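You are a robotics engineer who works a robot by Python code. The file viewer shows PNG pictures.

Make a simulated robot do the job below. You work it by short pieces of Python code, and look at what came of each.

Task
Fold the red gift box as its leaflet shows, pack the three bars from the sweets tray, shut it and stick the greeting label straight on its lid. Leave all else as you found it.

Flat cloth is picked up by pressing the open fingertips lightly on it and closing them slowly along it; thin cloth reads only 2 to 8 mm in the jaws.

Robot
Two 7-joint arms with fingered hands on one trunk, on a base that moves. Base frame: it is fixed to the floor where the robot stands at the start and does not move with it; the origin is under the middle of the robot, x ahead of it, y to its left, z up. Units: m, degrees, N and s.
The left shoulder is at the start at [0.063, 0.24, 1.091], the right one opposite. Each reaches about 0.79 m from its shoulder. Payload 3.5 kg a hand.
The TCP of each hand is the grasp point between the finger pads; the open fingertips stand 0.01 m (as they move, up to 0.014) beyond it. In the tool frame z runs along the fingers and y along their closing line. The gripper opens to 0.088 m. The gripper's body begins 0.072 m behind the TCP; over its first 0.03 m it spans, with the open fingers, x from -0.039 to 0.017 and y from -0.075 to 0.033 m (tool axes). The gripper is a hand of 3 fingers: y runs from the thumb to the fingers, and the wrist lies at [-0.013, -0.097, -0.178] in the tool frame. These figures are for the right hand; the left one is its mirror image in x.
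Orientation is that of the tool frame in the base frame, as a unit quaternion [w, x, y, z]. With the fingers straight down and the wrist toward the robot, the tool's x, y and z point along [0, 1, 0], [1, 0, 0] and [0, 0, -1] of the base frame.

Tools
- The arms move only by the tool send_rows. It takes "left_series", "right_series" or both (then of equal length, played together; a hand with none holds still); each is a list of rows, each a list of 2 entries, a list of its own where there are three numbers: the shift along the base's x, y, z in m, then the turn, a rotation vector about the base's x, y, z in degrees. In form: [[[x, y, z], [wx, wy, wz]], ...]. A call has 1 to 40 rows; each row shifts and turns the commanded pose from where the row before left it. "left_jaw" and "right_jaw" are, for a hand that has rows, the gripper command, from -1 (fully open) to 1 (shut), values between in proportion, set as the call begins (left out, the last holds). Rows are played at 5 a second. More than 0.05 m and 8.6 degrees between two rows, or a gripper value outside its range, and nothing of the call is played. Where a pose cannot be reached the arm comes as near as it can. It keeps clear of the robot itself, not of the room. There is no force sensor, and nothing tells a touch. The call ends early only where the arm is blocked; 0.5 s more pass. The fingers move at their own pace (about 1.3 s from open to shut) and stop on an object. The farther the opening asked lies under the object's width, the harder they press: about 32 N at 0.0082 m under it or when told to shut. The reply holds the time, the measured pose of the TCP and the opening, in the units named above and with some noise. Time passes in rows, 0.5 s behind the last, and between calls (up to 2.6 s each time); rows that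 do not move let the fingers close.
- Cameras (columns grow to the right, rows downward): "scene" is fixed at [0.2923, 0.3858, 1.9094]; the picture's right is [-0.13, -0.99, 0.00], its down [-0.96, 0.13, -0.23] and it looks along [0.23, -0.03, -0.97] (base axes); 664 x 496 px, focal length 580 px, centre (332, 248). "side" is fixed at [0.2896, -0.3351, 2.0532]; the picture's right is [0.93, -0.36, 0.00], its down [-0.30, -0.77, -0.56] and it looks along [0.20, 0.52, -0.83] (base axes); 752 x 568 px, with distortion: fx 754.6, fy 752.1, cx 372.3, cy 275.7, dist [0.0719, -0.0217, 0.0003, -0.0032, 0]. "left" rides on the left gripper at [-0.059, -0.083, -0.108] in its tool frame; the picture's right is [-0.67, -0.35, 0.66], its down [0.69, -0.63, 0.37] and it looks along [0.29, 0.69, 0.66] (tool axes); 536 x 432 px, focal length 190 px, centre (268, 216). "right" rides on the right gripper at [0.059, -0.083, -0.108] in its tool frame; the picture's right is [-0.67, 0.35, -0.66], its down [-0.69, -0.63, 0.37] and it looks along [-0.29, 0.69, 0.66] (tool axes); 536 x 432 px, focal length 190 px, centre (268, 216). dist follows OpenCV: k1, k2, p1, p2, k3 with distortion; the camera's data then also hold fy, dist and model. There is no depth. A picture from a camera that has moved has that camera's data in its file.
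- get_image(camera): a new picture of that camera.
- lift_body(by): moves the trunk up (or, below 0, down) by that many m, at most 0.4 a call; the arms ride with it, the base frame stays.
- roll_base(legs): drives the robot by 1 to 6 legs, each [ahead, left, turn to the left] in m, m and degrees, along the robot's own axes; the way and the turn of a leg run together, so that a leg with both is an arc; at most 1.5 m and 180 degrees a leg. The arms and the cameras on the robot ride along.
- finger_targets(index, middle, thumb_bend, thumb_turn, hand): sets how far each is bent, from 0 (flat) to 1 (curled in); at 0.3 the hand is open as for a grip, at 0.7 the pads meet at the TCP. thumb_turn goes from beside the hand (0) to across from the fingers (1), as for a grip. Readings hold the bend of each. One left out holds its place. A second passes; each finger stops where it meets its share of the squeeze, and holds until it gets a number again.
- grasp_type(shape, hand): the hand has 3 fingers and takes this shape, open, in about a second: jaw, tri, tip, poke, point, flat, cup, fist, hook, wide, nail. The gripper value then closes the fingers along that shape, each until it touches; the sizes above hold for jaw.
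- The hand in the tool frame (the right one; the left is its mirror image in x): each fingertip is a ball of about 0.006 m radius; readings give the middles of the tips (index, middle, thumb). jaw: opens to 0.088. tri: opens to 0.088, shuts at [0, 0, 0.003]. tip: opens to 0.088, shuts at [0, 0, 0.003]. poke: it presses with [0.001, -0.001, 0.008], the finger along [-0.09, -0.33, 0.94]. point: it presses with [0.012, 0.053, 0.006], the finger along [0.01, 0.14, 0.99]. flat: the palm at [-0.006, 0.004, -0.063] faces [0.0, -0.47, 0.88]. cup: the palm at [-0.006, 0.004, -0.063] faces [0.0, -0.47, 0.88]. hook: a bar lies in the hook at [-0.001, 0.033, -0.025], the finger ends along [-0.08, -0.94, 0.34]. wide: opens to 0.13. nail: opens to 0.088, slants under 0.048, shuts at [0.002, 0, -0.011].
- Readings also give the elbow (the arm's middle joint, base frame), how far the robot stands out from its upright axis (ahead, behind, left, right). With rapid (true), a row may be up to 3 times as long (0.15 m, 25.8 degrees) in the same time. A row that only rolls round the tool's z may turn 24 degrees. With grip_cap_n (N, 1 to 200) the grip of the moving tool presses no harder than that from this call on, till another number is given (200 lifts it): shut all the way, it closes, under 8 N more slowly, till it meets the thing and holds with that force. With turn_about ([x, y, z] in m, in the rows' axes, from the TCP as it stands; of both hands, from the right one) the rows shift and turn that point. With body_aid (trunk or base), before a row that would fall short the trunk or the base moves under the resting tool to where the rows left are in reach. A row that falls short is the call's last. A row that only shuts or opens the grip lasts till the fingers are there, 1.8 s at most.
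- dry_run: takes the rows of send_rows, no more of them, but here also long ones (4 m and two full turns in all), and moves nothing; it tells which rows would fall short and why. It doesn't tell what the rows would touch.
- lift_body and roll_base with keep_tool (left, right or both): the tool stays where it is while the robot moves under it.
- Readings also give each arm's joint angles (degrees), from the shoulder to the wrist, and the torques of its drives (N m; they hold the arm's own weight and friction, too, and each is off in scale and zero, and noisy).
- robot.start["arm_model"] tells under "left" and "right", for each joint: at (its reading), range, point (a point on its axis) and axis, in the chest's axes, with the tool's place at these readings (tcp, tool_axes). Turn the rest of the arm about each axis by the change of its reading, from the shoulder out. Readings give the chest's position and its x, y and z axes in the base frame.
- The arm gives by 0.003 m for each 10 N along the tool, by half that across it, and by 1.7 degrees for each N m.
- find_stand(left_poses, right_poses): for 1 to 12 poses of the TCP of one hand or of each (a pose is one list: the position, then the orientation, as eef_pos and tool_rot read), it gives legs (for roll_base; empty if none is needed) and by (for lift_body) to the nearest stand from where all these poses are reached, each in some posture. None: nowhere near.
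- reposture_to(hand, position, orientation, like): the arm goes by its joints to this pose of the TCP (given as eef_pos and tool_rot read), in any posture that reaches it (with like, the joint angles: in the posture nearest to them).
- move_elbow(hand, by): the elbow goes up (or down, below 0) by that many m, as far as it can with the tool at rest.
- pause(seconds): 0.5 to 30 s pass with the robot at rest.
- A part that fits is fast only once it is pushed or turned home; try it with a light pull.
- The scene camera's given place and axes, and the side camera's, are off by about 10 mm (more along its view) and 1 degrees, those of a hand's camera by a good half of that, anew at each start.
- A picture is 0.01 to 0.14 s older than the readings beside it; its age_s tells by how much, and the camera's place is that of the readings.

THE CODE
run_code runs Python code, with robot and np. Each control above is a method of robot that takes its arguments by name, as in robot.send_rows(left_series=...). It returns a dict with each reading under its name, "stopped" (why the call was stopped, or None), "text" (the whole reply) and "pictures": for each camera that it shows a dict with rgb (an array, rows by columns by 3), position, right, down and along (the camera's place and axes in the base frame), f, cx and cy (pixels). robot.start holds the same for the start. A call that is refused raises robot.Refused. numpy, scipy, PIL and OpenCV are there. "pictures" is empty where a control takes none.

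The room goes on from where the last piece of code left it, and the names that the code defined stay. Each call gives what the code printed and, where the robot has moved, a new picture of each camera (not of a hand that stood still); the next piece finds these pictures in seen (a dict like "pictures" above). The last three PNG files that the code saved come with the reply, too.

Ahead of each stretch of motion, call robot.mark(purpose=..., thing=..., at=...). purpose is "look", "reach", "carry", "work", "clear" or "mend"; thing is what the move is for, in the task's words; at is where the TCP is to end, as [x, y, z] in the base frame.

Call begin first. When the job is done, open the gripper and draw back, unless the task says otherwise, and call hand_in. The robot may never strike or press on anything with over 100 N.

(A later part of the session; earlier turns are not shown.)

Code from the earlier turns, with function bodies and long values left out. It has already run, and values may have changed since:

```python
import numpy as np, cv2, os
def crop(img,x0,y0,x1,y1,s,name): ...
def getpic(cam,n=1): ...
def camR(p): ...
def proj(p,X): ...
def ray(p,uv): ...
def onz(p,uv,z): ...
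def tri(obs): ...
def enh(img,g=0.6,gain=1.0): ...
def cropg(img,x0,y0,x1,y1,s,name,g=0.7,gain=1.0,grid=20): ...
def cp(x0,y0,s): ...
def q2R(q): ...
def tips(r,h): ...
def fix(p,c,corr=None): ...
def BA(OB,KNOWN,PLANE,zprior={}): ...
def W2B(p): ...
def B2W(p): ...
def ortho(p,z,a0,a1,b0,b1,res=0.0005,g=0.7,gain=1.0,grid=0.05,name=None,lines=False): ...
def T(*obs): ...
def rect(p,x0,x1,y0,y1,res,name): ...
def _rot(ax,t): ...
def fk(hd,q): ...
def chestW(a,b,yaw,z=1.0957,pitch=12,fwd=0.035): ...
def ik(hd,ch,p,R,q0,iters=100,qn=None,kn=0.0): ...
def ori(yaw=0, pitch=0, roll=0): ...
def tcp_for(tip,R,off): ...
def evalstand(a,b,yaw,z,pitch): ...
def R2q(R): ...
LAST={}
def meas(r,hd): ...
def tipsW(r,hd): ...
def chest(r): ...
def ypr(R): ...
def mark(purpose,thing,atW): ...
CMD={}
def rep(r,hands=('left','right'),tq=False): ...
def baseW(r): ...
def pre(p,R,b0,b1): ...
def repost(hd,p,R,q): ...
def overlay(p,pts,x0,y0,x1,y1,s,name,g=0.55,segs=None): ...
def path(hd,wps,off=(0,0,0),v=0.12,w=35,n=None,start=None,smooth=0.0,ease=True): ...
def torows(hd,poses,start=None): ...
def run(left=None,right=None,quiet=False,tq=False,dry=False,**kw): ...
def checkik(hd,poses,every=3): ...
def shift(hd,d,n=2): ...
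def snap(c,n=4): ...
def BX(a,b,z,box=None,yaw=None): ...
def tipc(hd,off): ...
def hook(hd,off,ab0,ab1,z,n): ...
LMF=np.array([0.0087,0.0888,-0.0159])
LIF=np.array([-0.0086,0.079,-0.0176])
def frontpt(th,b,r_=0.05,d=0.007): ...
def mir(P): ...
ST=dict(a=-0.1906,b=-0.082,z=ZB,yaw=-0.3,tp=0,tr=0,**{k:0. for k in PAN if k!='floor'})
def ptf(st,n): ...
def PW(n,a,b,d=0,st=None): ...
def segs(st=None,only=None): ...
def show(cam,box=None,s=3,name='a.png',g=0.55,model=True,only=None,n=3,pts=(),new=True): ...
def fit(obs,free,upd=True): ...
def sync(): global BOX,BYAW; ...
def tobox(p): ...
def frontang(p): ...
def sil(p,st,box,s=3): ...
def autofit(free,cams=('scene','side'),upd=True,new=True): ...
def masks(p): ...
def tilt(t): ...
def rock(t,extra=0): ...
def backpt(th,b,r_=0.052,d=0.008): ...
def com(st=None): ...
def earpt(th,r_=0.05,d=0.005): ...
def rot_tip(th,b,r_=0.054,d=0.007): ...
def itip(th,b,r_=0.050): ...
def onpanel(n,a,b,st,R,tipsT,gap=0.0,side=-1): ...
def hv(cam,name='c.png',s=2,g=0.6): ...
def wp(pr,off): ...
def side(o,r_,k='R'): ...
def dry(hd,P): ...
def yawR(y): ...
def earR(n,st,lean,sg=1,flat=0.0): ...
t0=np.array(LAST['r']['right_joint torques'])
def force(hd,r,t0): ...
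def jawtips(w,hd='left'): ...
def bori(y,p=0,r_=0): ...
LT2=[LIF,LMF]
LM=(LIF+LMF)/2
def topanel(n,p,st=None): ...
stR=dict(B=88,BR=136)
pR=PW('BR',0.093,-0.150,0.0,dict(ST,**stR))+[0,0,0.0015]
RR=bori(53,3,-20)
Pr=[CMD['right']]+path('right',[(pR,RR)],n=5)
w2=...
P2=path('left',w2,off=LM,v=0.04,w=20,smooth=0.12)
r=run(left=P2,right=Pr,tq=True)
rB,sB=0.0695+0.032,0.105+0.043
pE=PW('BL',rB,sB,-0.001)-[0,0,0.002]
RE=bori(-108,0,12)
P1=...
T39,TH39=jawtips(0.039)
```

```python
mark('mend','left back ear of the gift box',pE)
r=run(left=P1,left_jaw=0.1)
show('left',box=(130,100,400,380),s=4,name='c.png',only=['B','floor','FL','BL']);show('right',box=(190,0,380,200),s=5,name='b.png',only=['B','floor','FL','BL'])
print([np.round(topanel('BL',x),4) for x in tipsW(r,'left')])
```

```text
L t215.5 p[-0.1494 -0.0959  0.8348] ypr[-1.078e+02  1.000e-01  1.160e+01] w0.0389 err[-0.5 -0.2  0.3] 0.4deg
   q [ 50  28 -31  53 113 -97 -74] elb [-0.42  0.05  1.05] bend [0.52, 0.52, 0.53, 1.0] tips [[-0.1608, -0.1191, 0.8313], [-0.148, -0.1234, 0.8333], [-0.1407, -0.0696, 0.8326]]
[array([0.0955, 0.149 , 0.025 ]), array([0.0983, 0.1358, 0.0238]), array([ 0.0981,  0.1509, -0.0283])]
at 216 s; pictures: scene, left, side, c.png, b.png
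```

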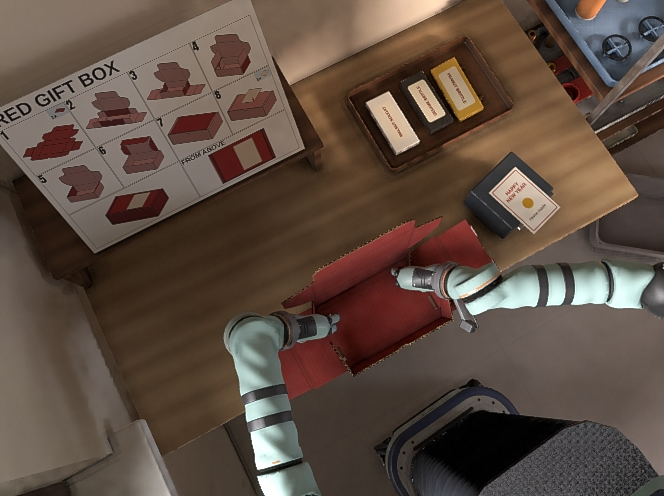

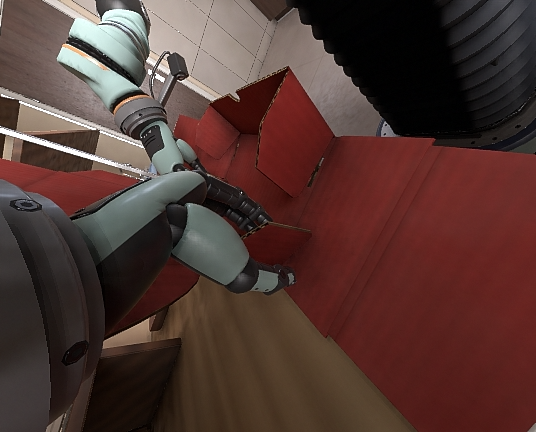

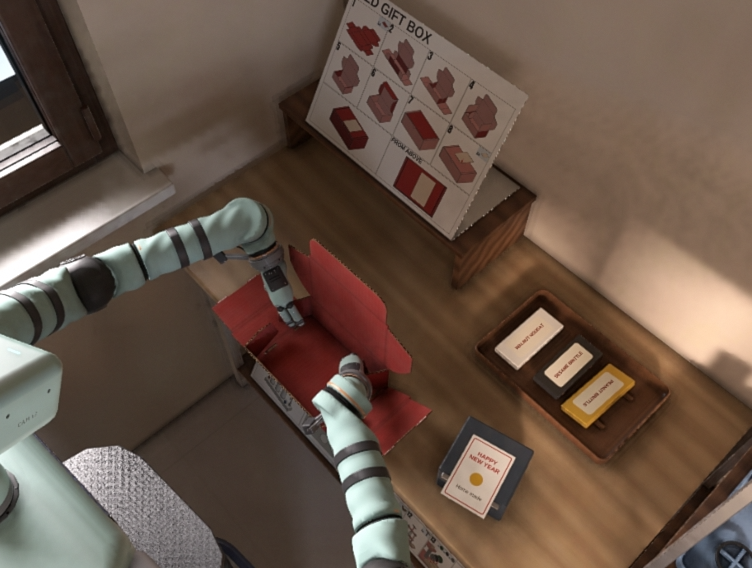

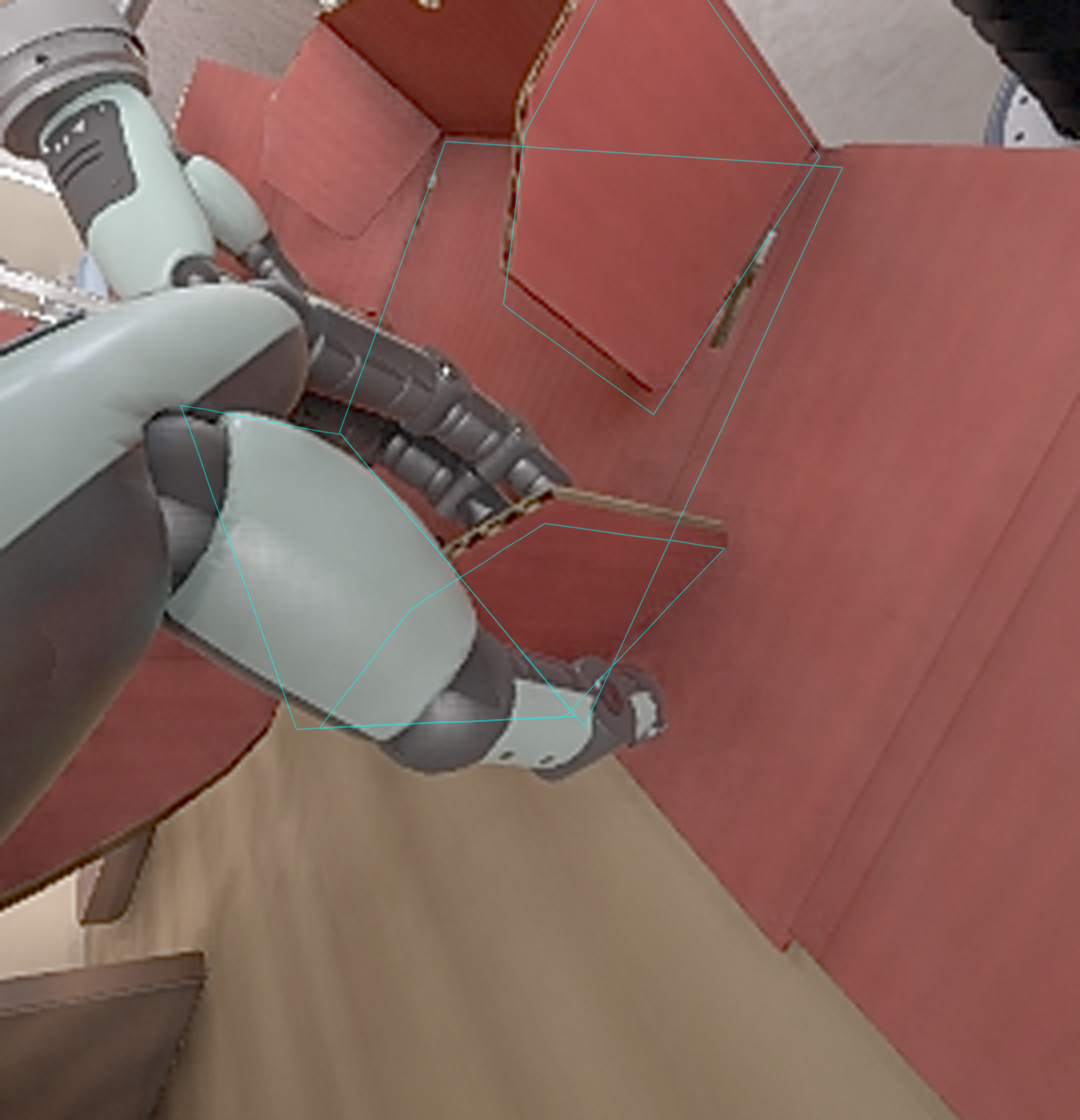

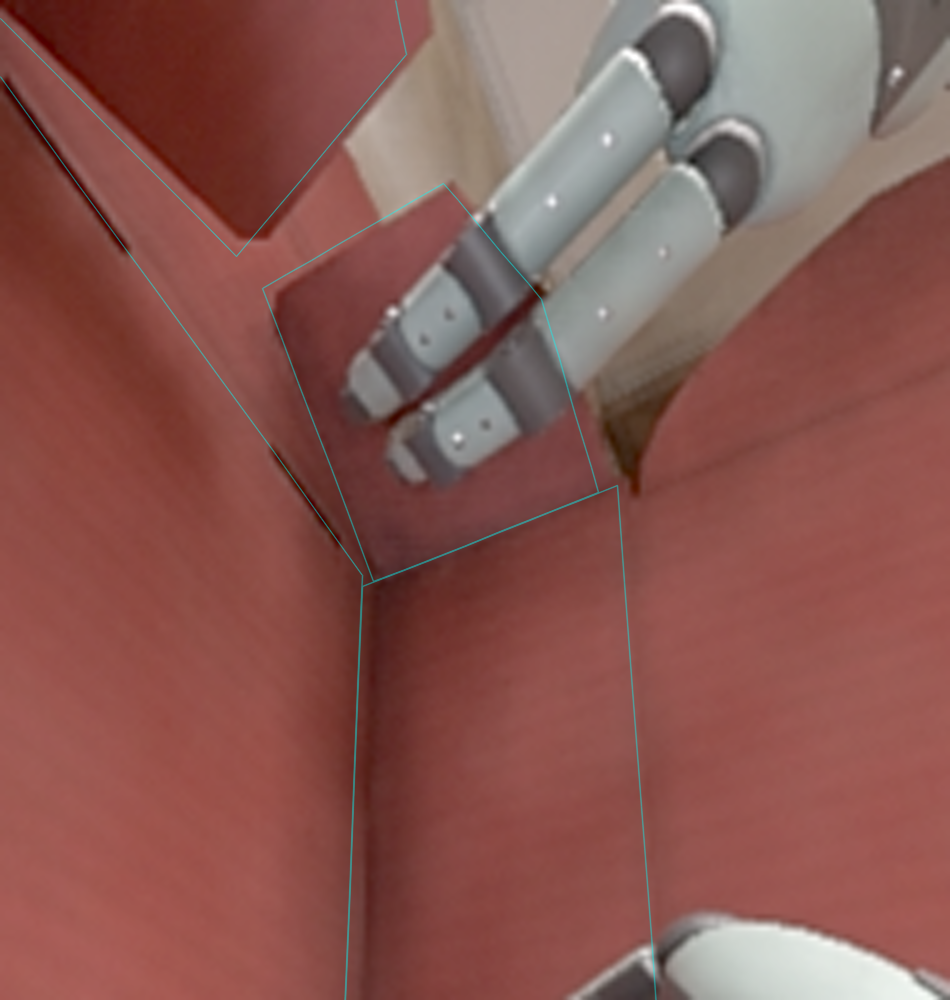

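```python
ST.update(B=88); pRight=meas(LAST['r'],'right')[0]; qR=topanel('BR',pRight); qL=topanel('BL',meas(LAST['r'],'left')[0]); qL[2]=-0.001; print(qR,qL)
def anchored(**kw):
    st=dict(ST,**kw); d=pRight-PW('BR',qR[0],qR[1],qR[2],st); st['a']+=d[0]; st['b']+=d[1]; return st
w=[]
for e,er,ya,y,p_,l_ in [(90,122,1.5,-90,1,14),(115,125,3.5,-68,4,18),(135,128,5.5,-51,8,21),(147,130,7,-41,10,22)]:
    st=anchored(BL=e,BR=er,yaw=ya); w.append((PW('BL',*qL,st)-[0,0,0.001],ori(ya+y,p_,l_)))
P2=path('left',w,v=0.045,w=28,smooth=0.15); print(len(P2)); checkik('left',P2)
mark('work','left back ear of the gift box',P2[-1][0])
r=run(left=[CMD['left']]*2,left_jaw=1.0,quiet=True)
r=run(left=P2,tq=True)
ST.update(st); sync()
autofit(['a','b','yaw','B','F','lid'])
show('scene',name='a.png'); show('left',box=(100,0,536,400),s=2,name='c.png',only=['B','floor','F','FL','BL','BR']);show('right',box=(150,0,400,330),s=3,name='b.png',only=['BR','B','floor','F','FL','BL'])
print([np.round(tobox(x),4) for x in tipsW(r,'left')])
```

```text
[ 0.09184977 -0.14756979  0.00152401] [ 0.10098673  0.14737512 -0.001     ]
17
left ik err 0.0000 margin 37 [ 23.  14. -25.  94.  26. -63.   4.] end [ 23.  14. -25.  94.  26. -63.   4.] elbow [-0.54 -0.    0.94]
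L t221.6 p[-0.1569 -0.1552  0.8357] ypr[-33.8  10.   21.7] w0.0000 err[-0.3  0.3  2.4] 0.3deg
   q [ 22  13 -24  95  26 -65   4] elb [-0.55 -0.    0.94] bend [0.71, 0.71, 0.68, 1.0] tips [[-0.1573, -0.1598, 0.8318], [-0.1482, -0.1491, 0.8373], [-0.1613, -0.151, 0.8338]]
   tq [10.44, -0.51, 0.98, 5.26, 0.11, 0.51, -0.14]
fit {'a': -0.1892, 'b': -0.2317, 'yaw': 5.0, 'B': 100.0, 'F': 77.5, 'lid': -12.5} cost 9041->3581
[array([0.0381, 0.0688, 0.8318]), array([0.0481, 0.0787, 0.8373]), array([0.035 , 0.0779, 0.8338])]
at 222 s; pictures: scene, left, side, a.png, c.png, b.png
```

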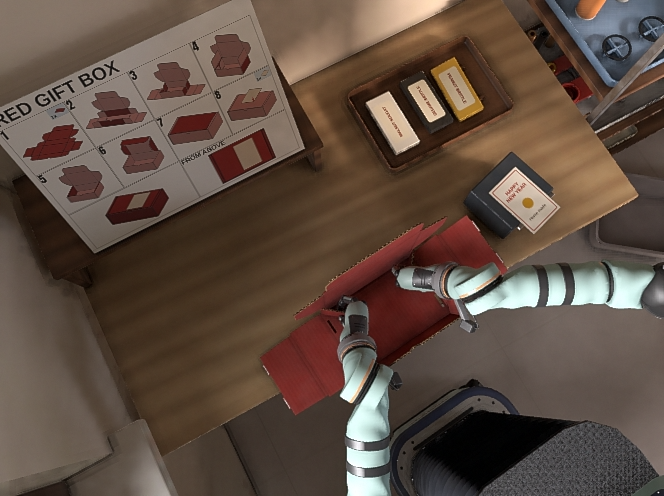

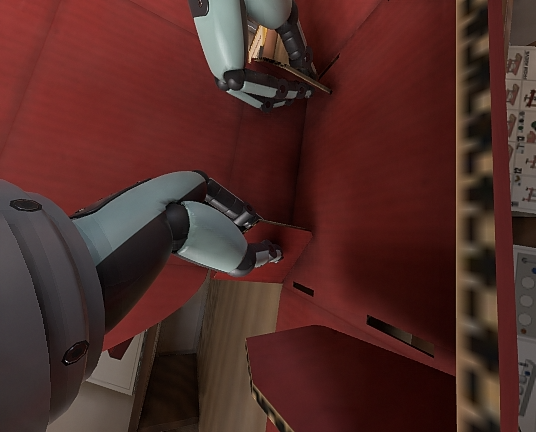

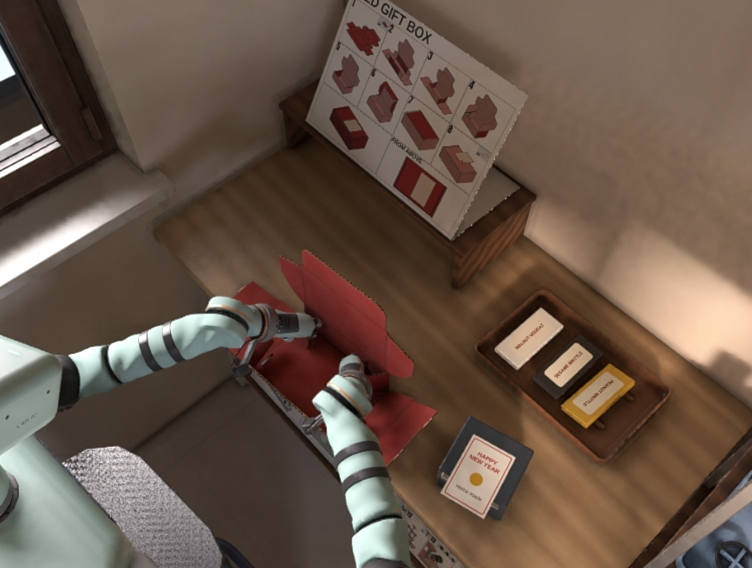

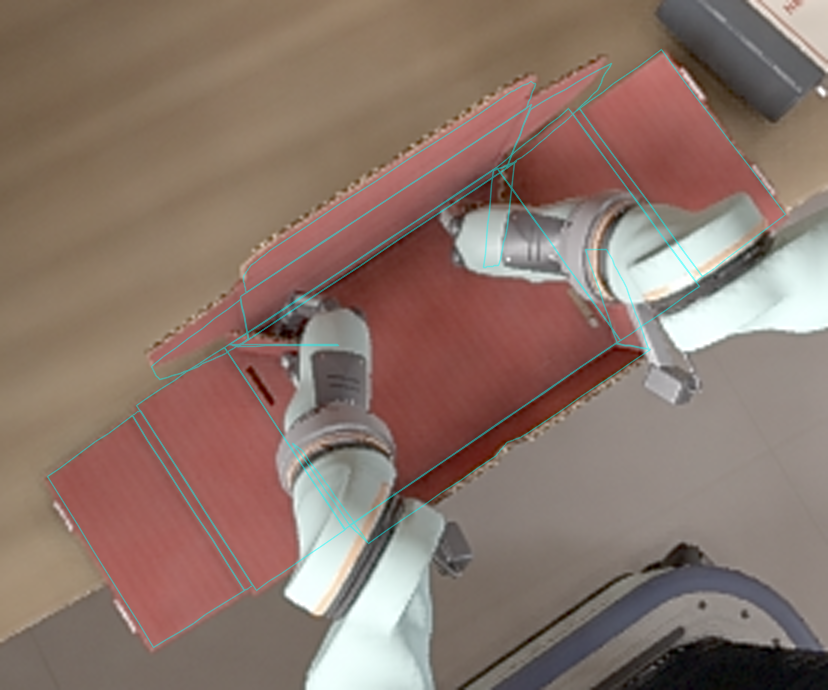

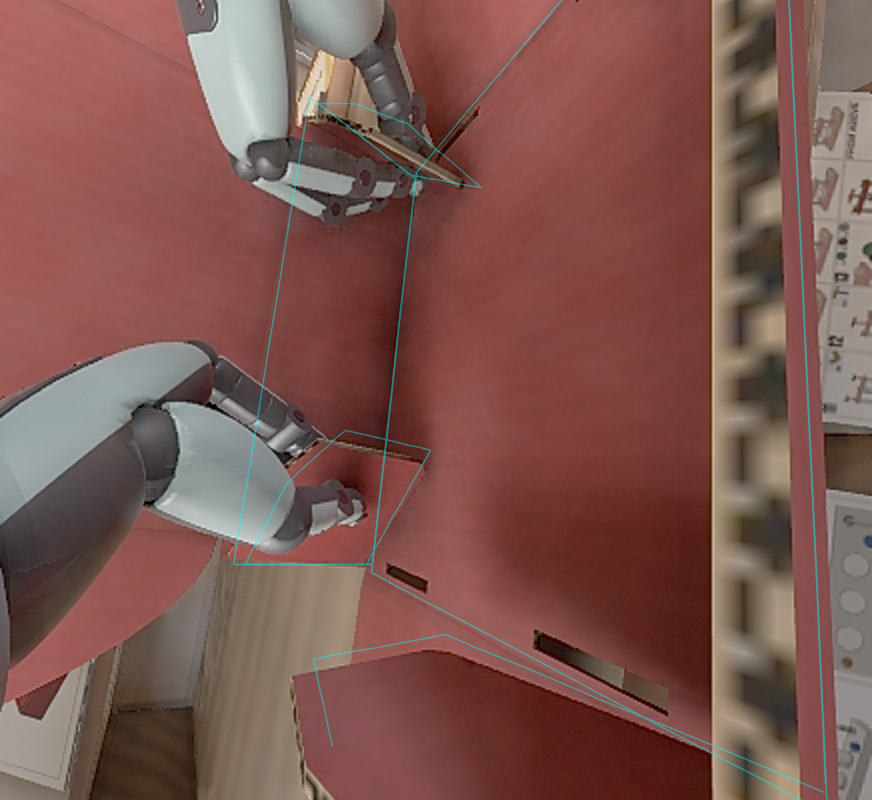

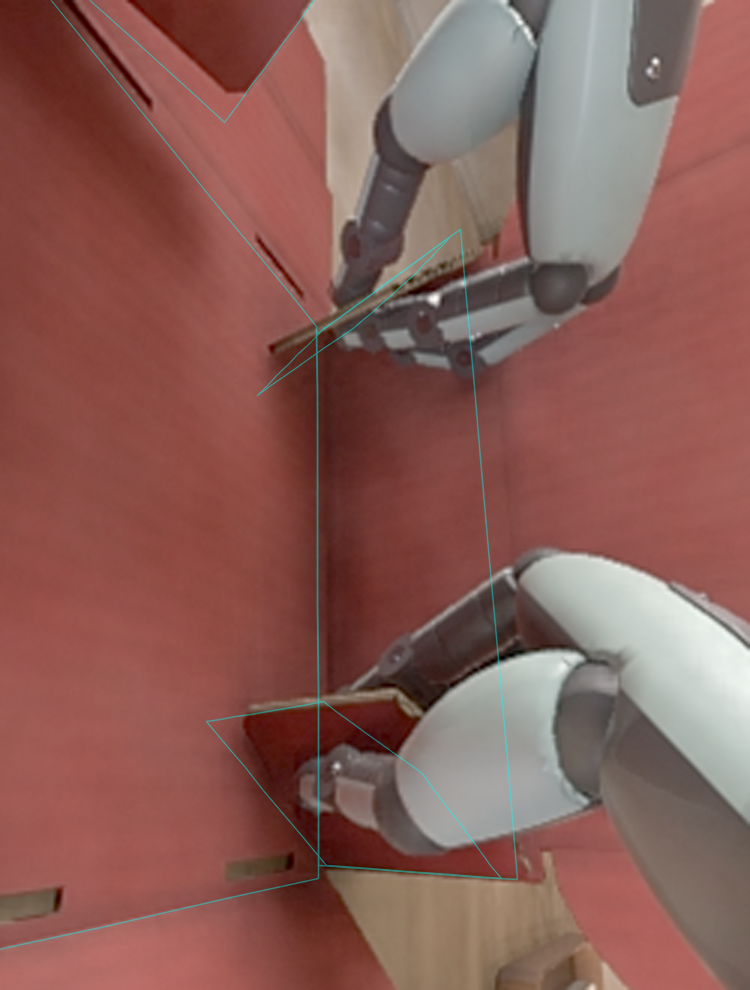

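```python
obs=[('right',(272,350),'BL',0.075,0.17),('right',(246,722),'BR',0.075,-0.17),('right',(497,245),'B',0.1385,0.105),('right',(540,880),'B',0.1385,-0.105),('right',(238,92),'FL',-0.075,0.17),
 ('left',(423,462),'BL',0.075,0.17),('left',(462,183),'BR',0.075,-0.17),('left',(305,120),'B',0.1385,-0.105),('left',(228,555),'B',0.1385,0.105),('left',(435,652),'FL',-0.075,0.17),('left',(292,678),'FL',-0.119,0.17)]
fit(obs,['B','BL','BR','FL','F'],upd=False)
fit(obs,['B','BL','BR','FL','F','a','b','yaw','z'],upd=False)
r=LAST['r']
for B_ in (86,90,94):
    st=dict(ST,B=B_,BL=140,BR=135); print(B_,np.round(topanel('BR',meas(r,'right')[0],st),4),np.round(topanel('BL',meas(r,'left')[0],st),4))
show('side',name='b.png',s=4)
```

```text
{'B': 87.9, 'BL': 137.7, 'BR': 131.1, 'FL': 86.7, 'F': 71.7} res [-3.8  2.  -2.4 -2.4 -6.7  5.1 -1.7 -2.4 -1.   1.7  0.8  0.  -1.3 -1.1
 -3.7  0.7 -1.2  0.2 -1.8 -3.7  3.6  3.5]
{'B': 89.8, 'BL': 137.2, 'BR': 131.1, 'FL': 85.0, 'F': 74.3, 'a': -0.1887, 'b': -0.2325, 'yaw': 5.5, 'z': 0.8042} res [-3.6  1.5 -1.3 -1.5 -5.5  2.4  0.9 -1.7 -1.2  2.   0.6 -0.5 -2.4 -1.5
 -5.5 -1.5 -3.4  0.4 -1.6 -2.3  1.5  2.4]
86 [ 0.0915 -0.1516 -0.002 ] [ 0.101   0.1504 -0.0049]
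90 [ 0.0938 -0.1504 -0.0009] [ 0.1032  0.1489 -0.0031]
94 [ 0.096  -0.1492  0.0003] [ 0.1053  0.1474 -0.0013]
at 222 s; pictures: b.png
```

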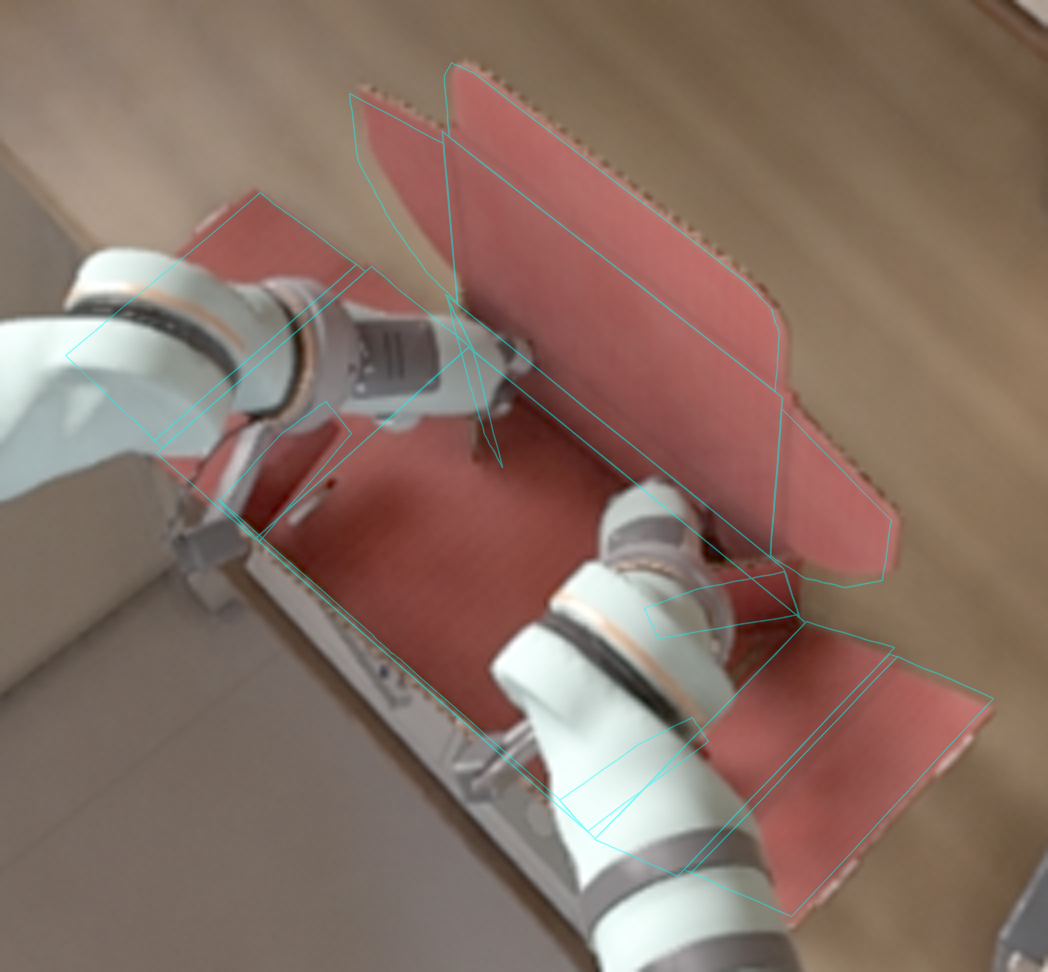

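```python
ST.update(B=89,lid=-1,BL=138,BR=132,FL=86,F=75,DL=-8,FR=76); sync()
def ride(hd,n,st,st0=None,pose=None):
    R0,t0_=ptf(st0 or ST,n); R1,t1=ptf(st,n); p,R=pose or CMD[hd]; D=R1@R0.T
    return D@(p-t0_)+t1,D@R
tg=dict(a=-0.172,b=-0.172,yaw=-5,BL=133,BR=100,B=87.5)
def lerp(s,tg,st=None):
    st=dict(st or ST); st.update({k:st[k]+(tg[k]-st[k])*s for k in tg}); return st
N=9; ss=np.arange(1,N+1)/N; ss=0.5*ss+0.5*(3*ss**2-2*ss**3)
Pl=[ride('left','BL',lerp(s,tg)) for s in ss]; Pr=[ride('right','BR',lerp(s,tg)) for s in ss]
checkik('left',Pl); checkik('right',Pr); print(ypr(Pl[-1][1]),ypr(Pr[-1][1]),np.round(Pl[-1][0],3),np.round(Pr[-1][0],3))
mark('carry','gift box blank',Pr[-1][0])
r=run(left=Pl,right=Pr,tq=True)
ST.update(tg); sync()
autofit(['a','b','yaw','F','lid','OR'])
show('scene',name='a.png'); show('left',box=(100,0,536,400),s=2,name='c.png',only=['B','floor','F','FL','BL','BR','FR']);show('right',box=(0,0,536,432),s=2,name='b.png',only=['BR','B','floor','F','FL','BL','FR','OR','IR'])
```

```text
left ik err 0.0000 margin 38 [ 23.  15. -25.  94.  28. -63.   2.] end [ 30.  29. -28.  84.  58. -53. -22.] elbow [-0.51  0.07  0.99]
right ik err 0.0000 margin 51 [ 47.  28. -59.  87.  40. -58.  25.] end [ 55.  31. -68.  82.  62. -42.  -4.] elbow [-0.36 -0.61  1.06]
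[-49.4   8.9  20.9] [ 77.7   3.3 -18.3] [-0.128 -0.1    0.834] [-0.155 -0.271  0.829]
L t223.7 p[-0.1278 -0.0985  0.8355] ypr[-49.4   9.1  20.6] w0.0000 err[0.5 1.2 1.3] 0.3deg
   q [ 30  29 -27  85  57 -54 -21] elb [-0.51  0.07  0.99] bend [0.71, 0.71, 0.68, 1.0] tips [[-0.1295, -0.1028, 0.8316], [-0.1183, -0.0961, 0.8362], [-0.1309, -0.0934, 0.8337]]
   tq [11.81, 4.05, 3.75, 4.09, -0.06, 0.3, -0.14]
R t223.7 p[-0.1545 -0.2689  0.8274] ypr[ 77.7   3.6 -18.2] w0.0000 err[ 0.7  2.  -2. ] 0.3deg
   q [ 56  31 -69  82  62 -40  -4] elb [-0.36 -0.61  1.07] bend [0.71, 0.71, 0.7, 1.0] tips [[-0.1576, -0.2663, 0.823], [-0.144, -0.2691, 0.828], [-0.1561, -0.2757, 0.8244]]
   tq [9.01, 3.26, 4.2, 1.41, 0.0, 0.32, 0.07]
fit {'a': -0.1735, 'b': -0.1712, 'yaw': -5.2, 'F': 80.0, 'lid': 1.0, 'OR': 41.0} cost 4593->2763
at 224 s; pictures: scene, right, left, side, a.png, c.png, b.png
```

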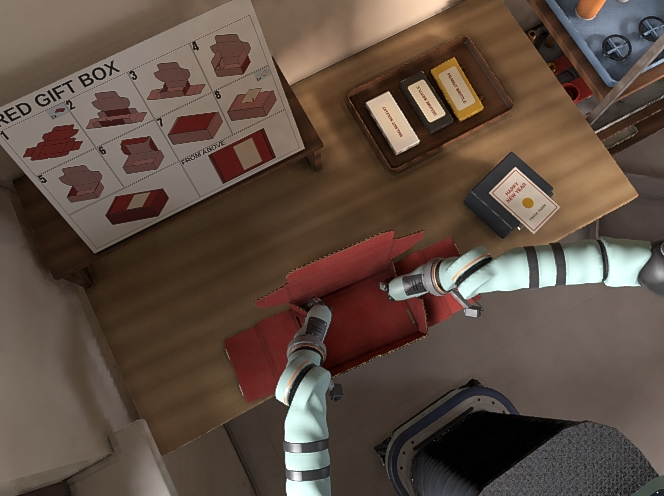

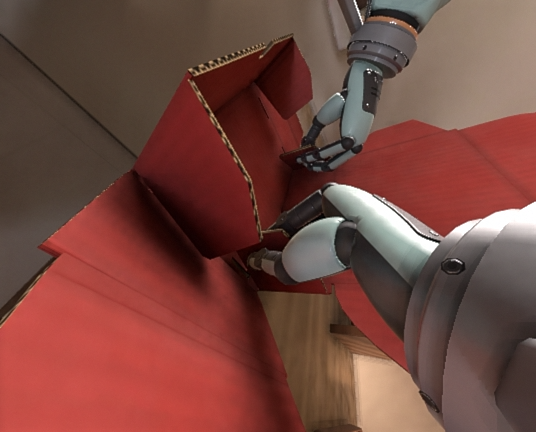

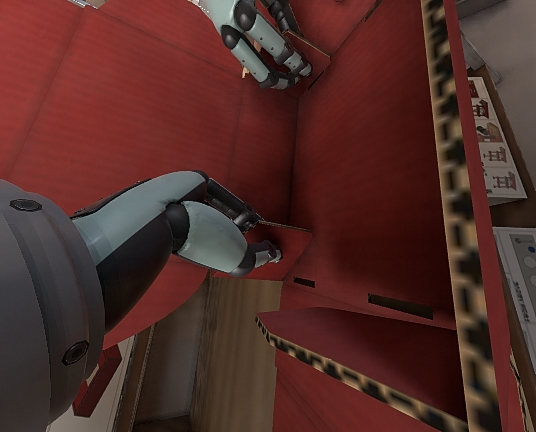

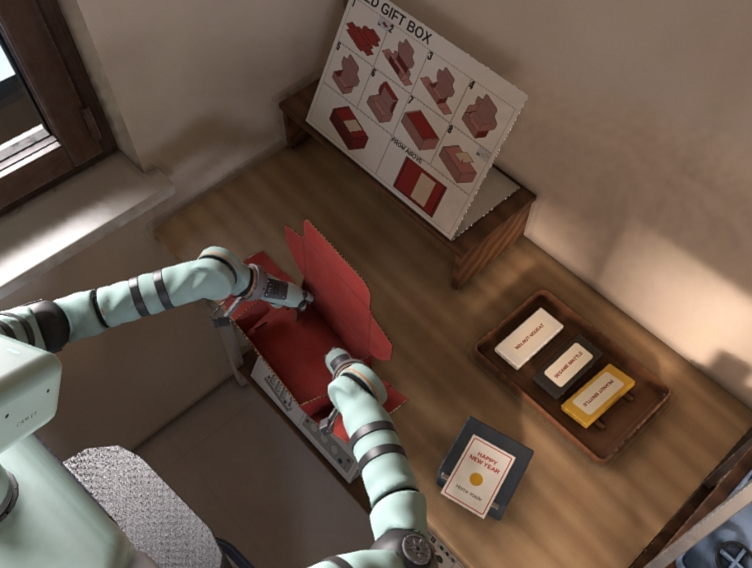

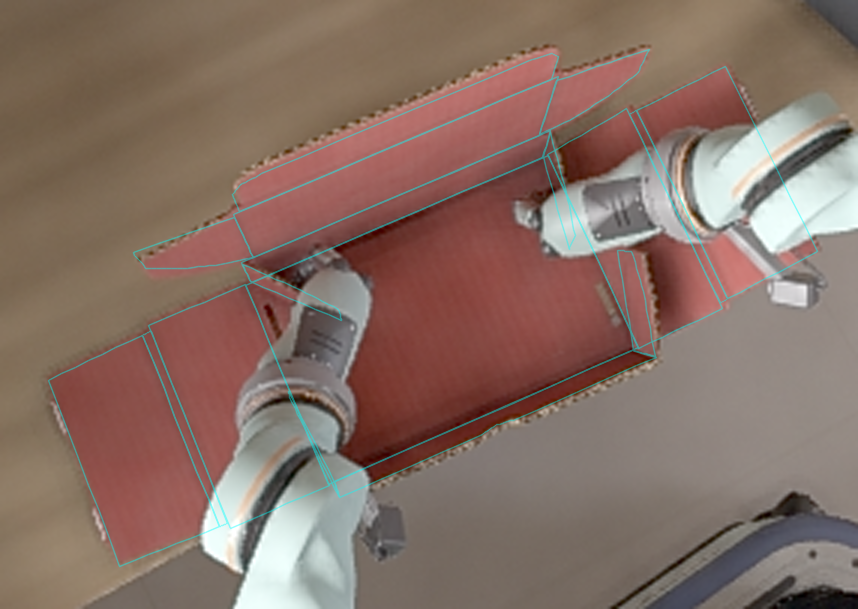

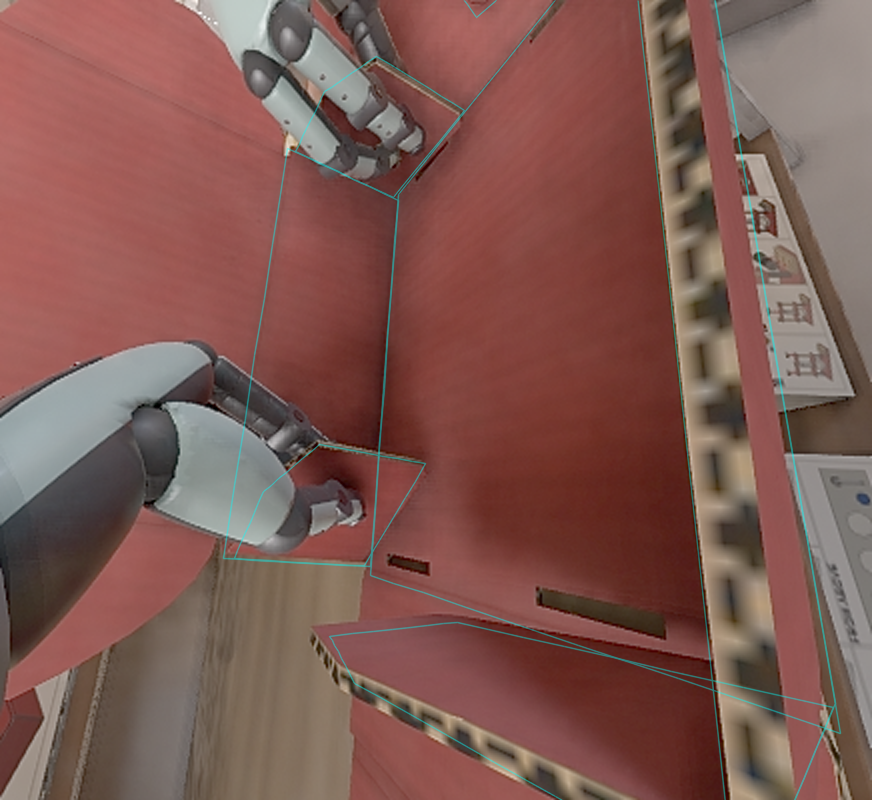

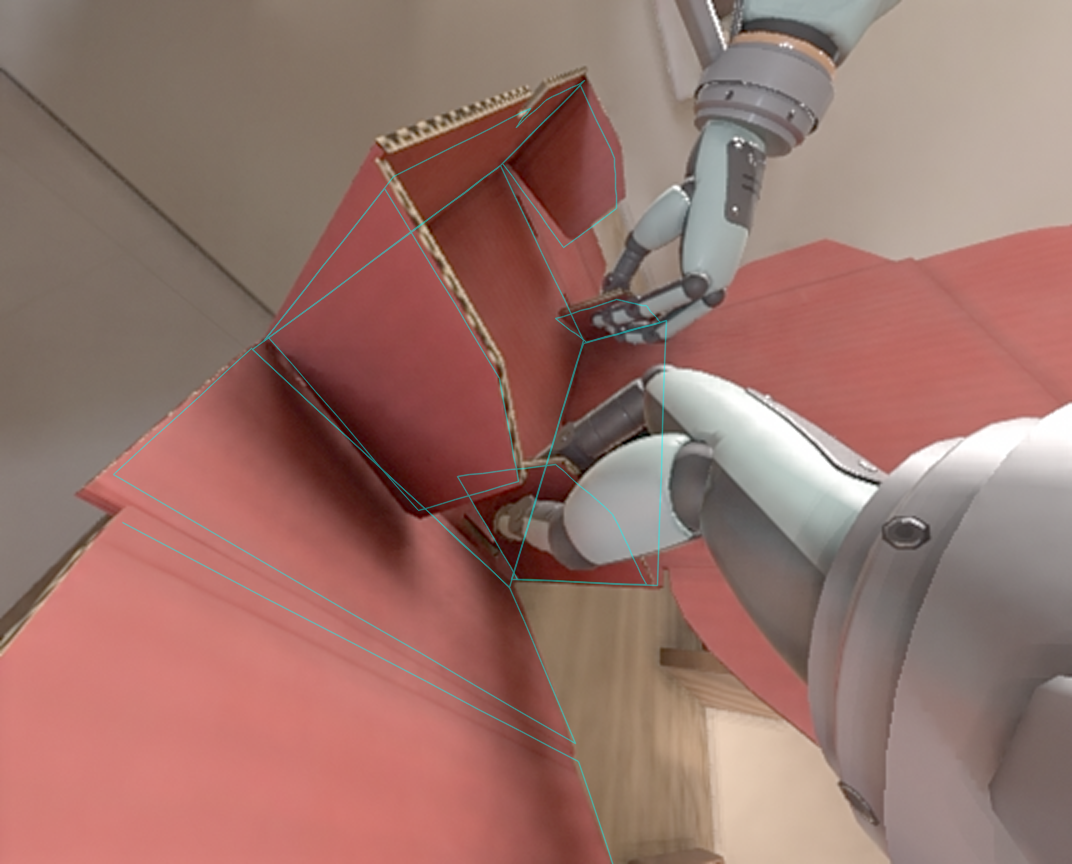

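```python
ST.update(F=77,OR=42,IR=-3,SR=0)
TO,THO=jawtips(0.088,'right'); MO=(TO[0]+TO[1])/2
edge=PW('IR',0,-0.2495); print(np.round(tobox(edge),3))
Rp_=bori(82,20,0)
pstart=edge+yawR(ST['yaw'])@np.array([0.0,-0.022,-0.012])
p0,R0=CMD['right']
w=[(p0+R0@MO+[-0.004,0,0.06],bori(83,5,-15)),(BX(0.005,-0.12,0.945),bori(83,10,-6)),(BX(0.0,-0.215,0.935),bori(82,17,0)),(BX(0,-0.238,0.91),Rp_),(pstart,Rp_)]
P1=[CMD['right']]*2+path('right',w,off=MO,v=0.13,smooth=0.2)
print(len(P1)); checkik('right',P1)
print('thumb',[np.round(tobox(p+R@THO),3) for p,R in P1[2::2]]); print('tips',[np.round(tobox(p+R@MO),3) for p,R in P1[2::2]])
p,R=P1[-1]; print('wrist',np.round(p+R@np.array([-0.013,-0.097,-0.178]),3),'cam',np.round(p+R@np.array([0.059,-0.083,-0.108]),3),'thumb',np.round(p+R@THO,3))
mark('reach','right side wall of the gift box',P1[-1][0])
r=run(right=P1,right_jaw=-1.0)
ST.update(BR=78)
autofit(['a','b','yaw','F','lid','OR','BR'])
show('scene',name='a.png'); show('left',box=(100,0,536,400),s=2,name='c.png',only=['B','floor','F','FL','BL','BR','FR']);show('right',box=(0,0,536,432),s=2,name='b.png',only=['BR','B','floor','F','FL','BL','FR','OR','IR'])
```

```text
[ 0.    -0.216  0.893]
18
right ik err 0.0000 margin 35 [ 33.  59. -47.  93. 129. -45. -58.] end [ 33.  59. -47.  93. 129. -45. -58.] elbow [-0.46 -0.76  1.08]
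thumb [array([ 0.022, -0.147,  0.838]), array([ 0.019, -0.149,  0.869]), array([ 0.011, -0.168,  0.897]), array([-0.001, -0.202,  0.918]), array([-0.009, -0.243,  0.924]), array([-0.013, -0.286,  0.913]), array([-0.015, -0.319,  0.892]), array([-0.015, -0.331,  0.862])]
tips [array([ 0.034, -0.048,  0.843]), array([ 0.032, -0.05 ,  0.876]), array([ 0.024, -0.069,  0.906]), array([ 0.011, -0.104,  0.932]), array([ 0.004, -0.145,  0.942]), array([ 0.001, -0.19 ,  0.938]), array([ 0.   , -0.224,  0.922]), array([-0.   , -0.238,  0.894])]
wrist [-0.23  -0.605  1.001] cam [-0.291 -0.553  0.94 ] thumb [-0.218 -0.5    0.849]
R t229.6 p[-0.2083 -0.4533  0.8656] ypr[76.9 20.   0.1] w0.0842 err[-0.6  1.  -1.5] 0.1deg
   q [ 32  59 -47  94 128 -45 -58] elb [-0.46 -0.76  1.08] bend [0.3, 0.3, 0.32, 0.97] tips [[-0.2021, -0.4056, 0.8808], [-0.1889, -0.4087, 0.8787], [-0.219, -0.4989, 0.8474]]
fit {'a': -0.1735, 'b': -0.1727, 'yaw': -4.6, 'F': 79.0, 'lid': -3.0, 'OR': 32.0, 'BR': 84.5} cost 5931->2373
at 230 s; pictures: scene, right, side, a.png, c.png, b.png
```

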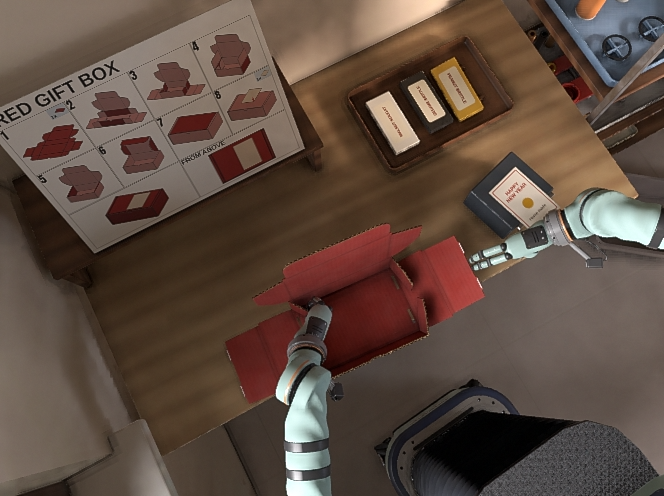

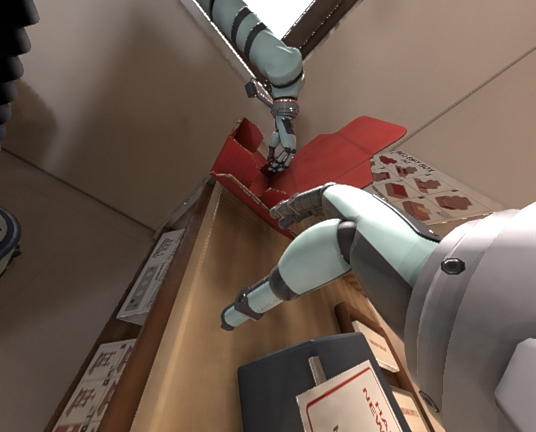

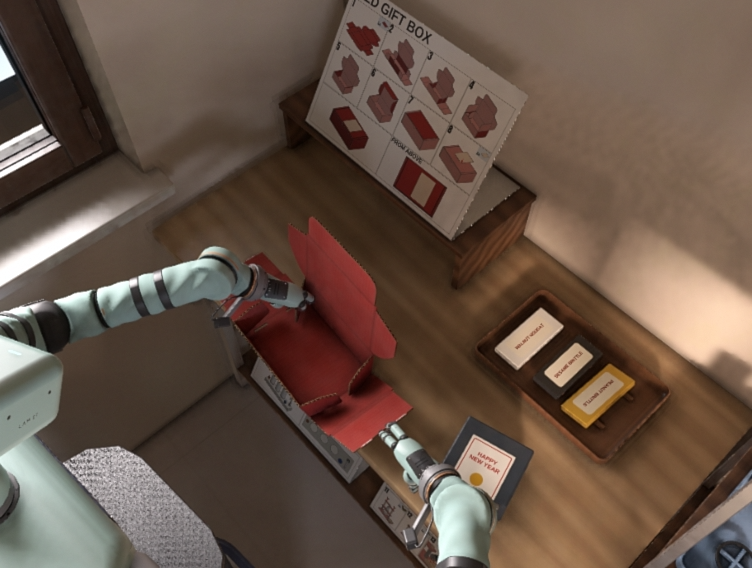

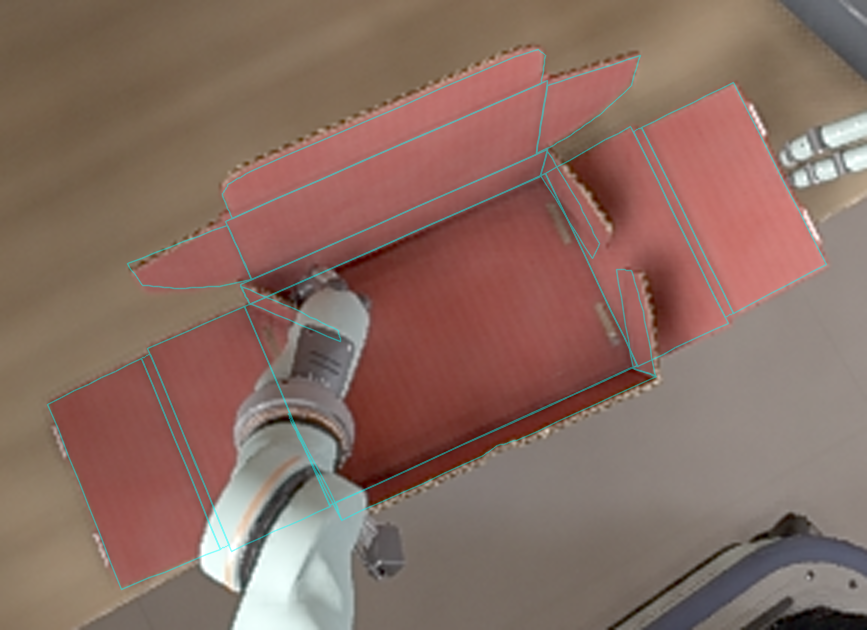

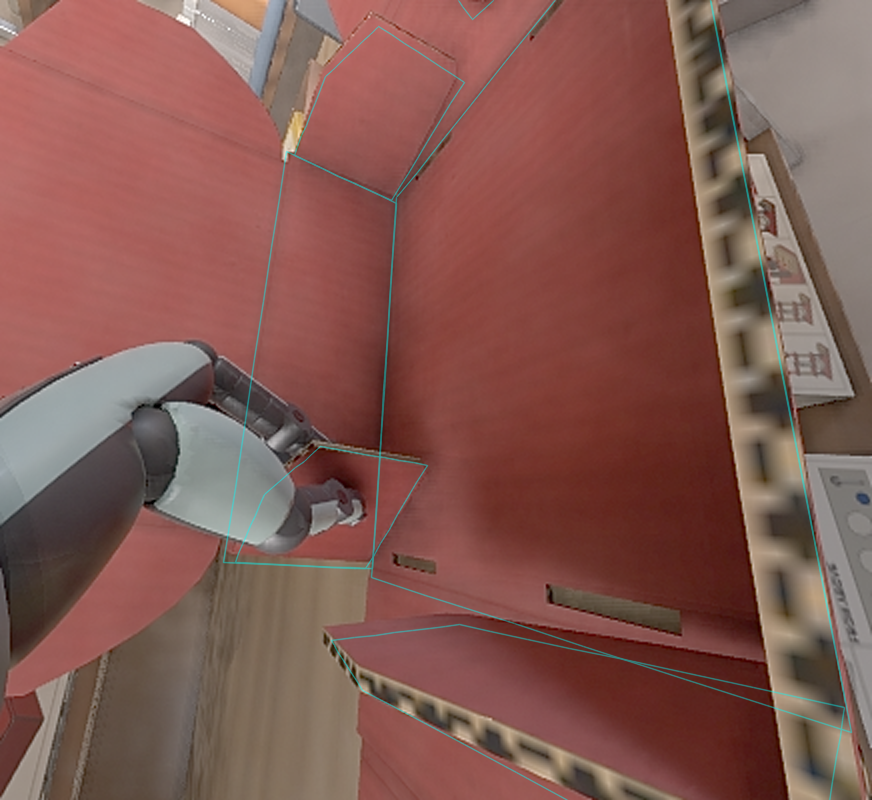

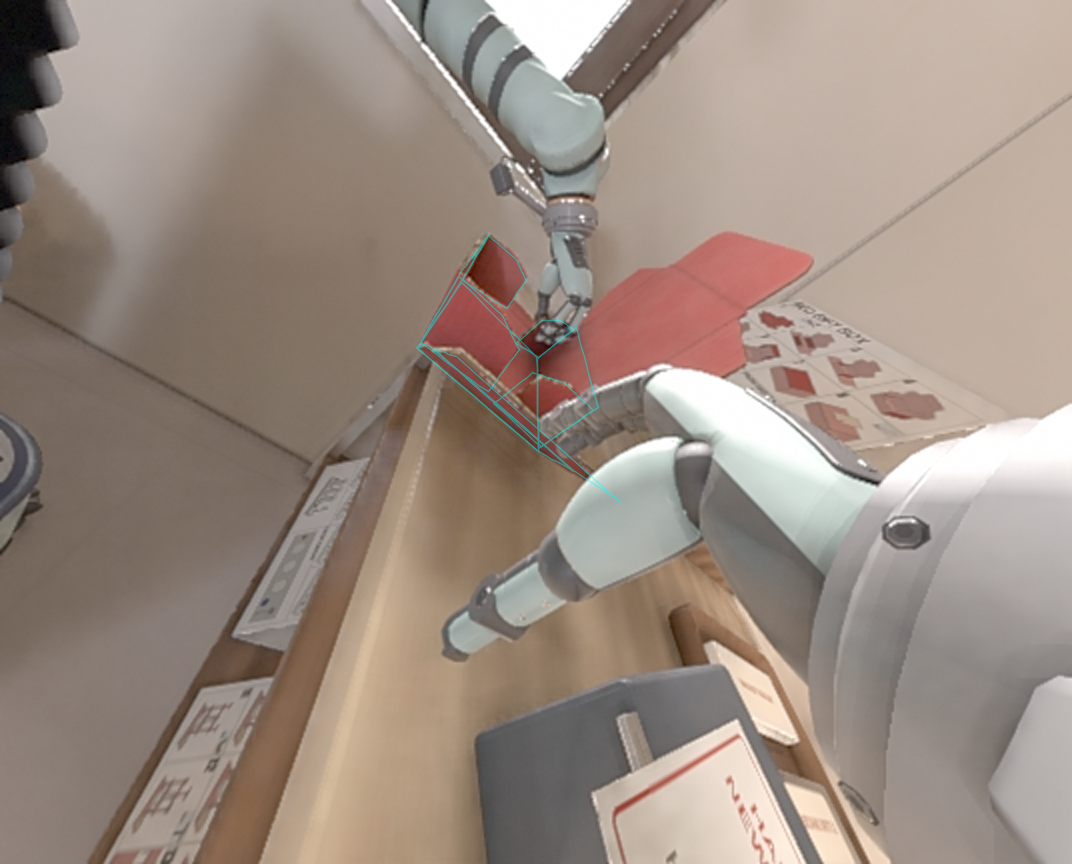

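```python
def bvec(a,b,z): return yawR(ST['yaw'])@np.array([a,b,z])
w=[(BX(0,-0.244,0.866),bori(83,13)),(BX(0,-0.240,0.857),bori(83,13))]
for o,p_ in [(40,16),(52,22),(66,27)]:
    w.append((PW('IR',0,-0.2495,0,dict(ST,OR=o,SR=0,IR=-3))+bvec(0,-0.0085,-0.014),bori(85,p_)))
for o,r_,p_ in [(80,0,30),(90,8,32)]:
    w.append(wp(onpanel('IR',0,-0.183-0.055,side(o,r_),bori(89,p_),TO,0.0),MO))
print([np.round(tobox(x[0]),3) for x in w])
P2=path('right',w,off=MO,v=0.075,smooth=0.12); print(len(P2)); checkik('right',P2)
mark('work','right side wall of the gift box',P2[-1][0])
r=run(right=P2,left=shift('left',[-0.0008,0,-0.002],2),tq=True)
ST.update(side(92,4)); ST.update(BR=90,FR=92)
autofit(['a','b','yaw','F','lid'])
show('scene',name='a.png',s=4); show('side',name='c.png',s=4);show('right',box=(100,40,460,340),s=3,name='b.png',only=['floor','F','FR','OR','IR','SR'])
print([np.round(tobox(x),4) for x in tipsW(r,'right')])
```

```text
[array([-0.   , -0.244,  0.866]), array([-0.   , -0.24 ,  0.857]), array([ 0.   , -0.227,  0.876]), array([ 0.   , -0.207,  0.897]), array([-0.   , -0.178,  0.915]), array([ 0.   , -0.139,  0.928]), array([-0.   , -0.1  ,  0.931])]
17
right ik err 0.0002 margin 30 [ 40.  46. -47.  86. 134. -50. -61.] end [ 42.  42. -48.  85. 131. -47. -60.] elbow [-0.41 -0.68  1.05]
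L t233.3 p[-0.1313 -0.0995  0.8346] ypr[-49.3   9.1  20.7] w0.0000 err[-2.2  0.2  2.4] 0.3deg
   q [ 30  29 -27  86  57 -54 -21] elb [-0.52  0.07  0.99] bend [0.71, 0.71, 0.68, 1.0] tips [[-0.133, -0.1038, 0.8307], [-0.122, -0.0955, 0.8357], [-0.1357, -0.0939, 0.8314]]
   tq [10.36, 4.04, 2.81, 3.55, 0.17, 0.31, -0.15]
R t233.3 p[-0.1892 -0.3175  0.9042] ypr[84.4 32.2  0.3] w0.0867 err[-1.5 -1.2 -2.8] 0.3deg
   q [ 41  41 -47  85 131 -48 -60] elb [-0.41 -0.68  1.05] bend [0.3, 0.31, 0.3, 0.97] tips [[-0.1893, -0.2745, 0.928], [-0.1757, -0.2748, 0.928], [-0.1934, -0.3592, 0.8766]]
   tq [8.27, 4.07, 4.63, 1.84, 0.23, 0.52, 0.06]
fit {'a': -0.1797, 'b': -0.1707, 'yaw': -4.6, 'F': 77.5, 'lid': -1.0} cost 6221->2830
[array([-0.0013, -0.1042,  0.928 ]), array([ 0.0123, -0.1034,  0.928 ]), array([ 0.0014, -0.189 ,  0.8766])]
at 233 s; pictures: scene, right, side, a.png, c.png, b.png
```

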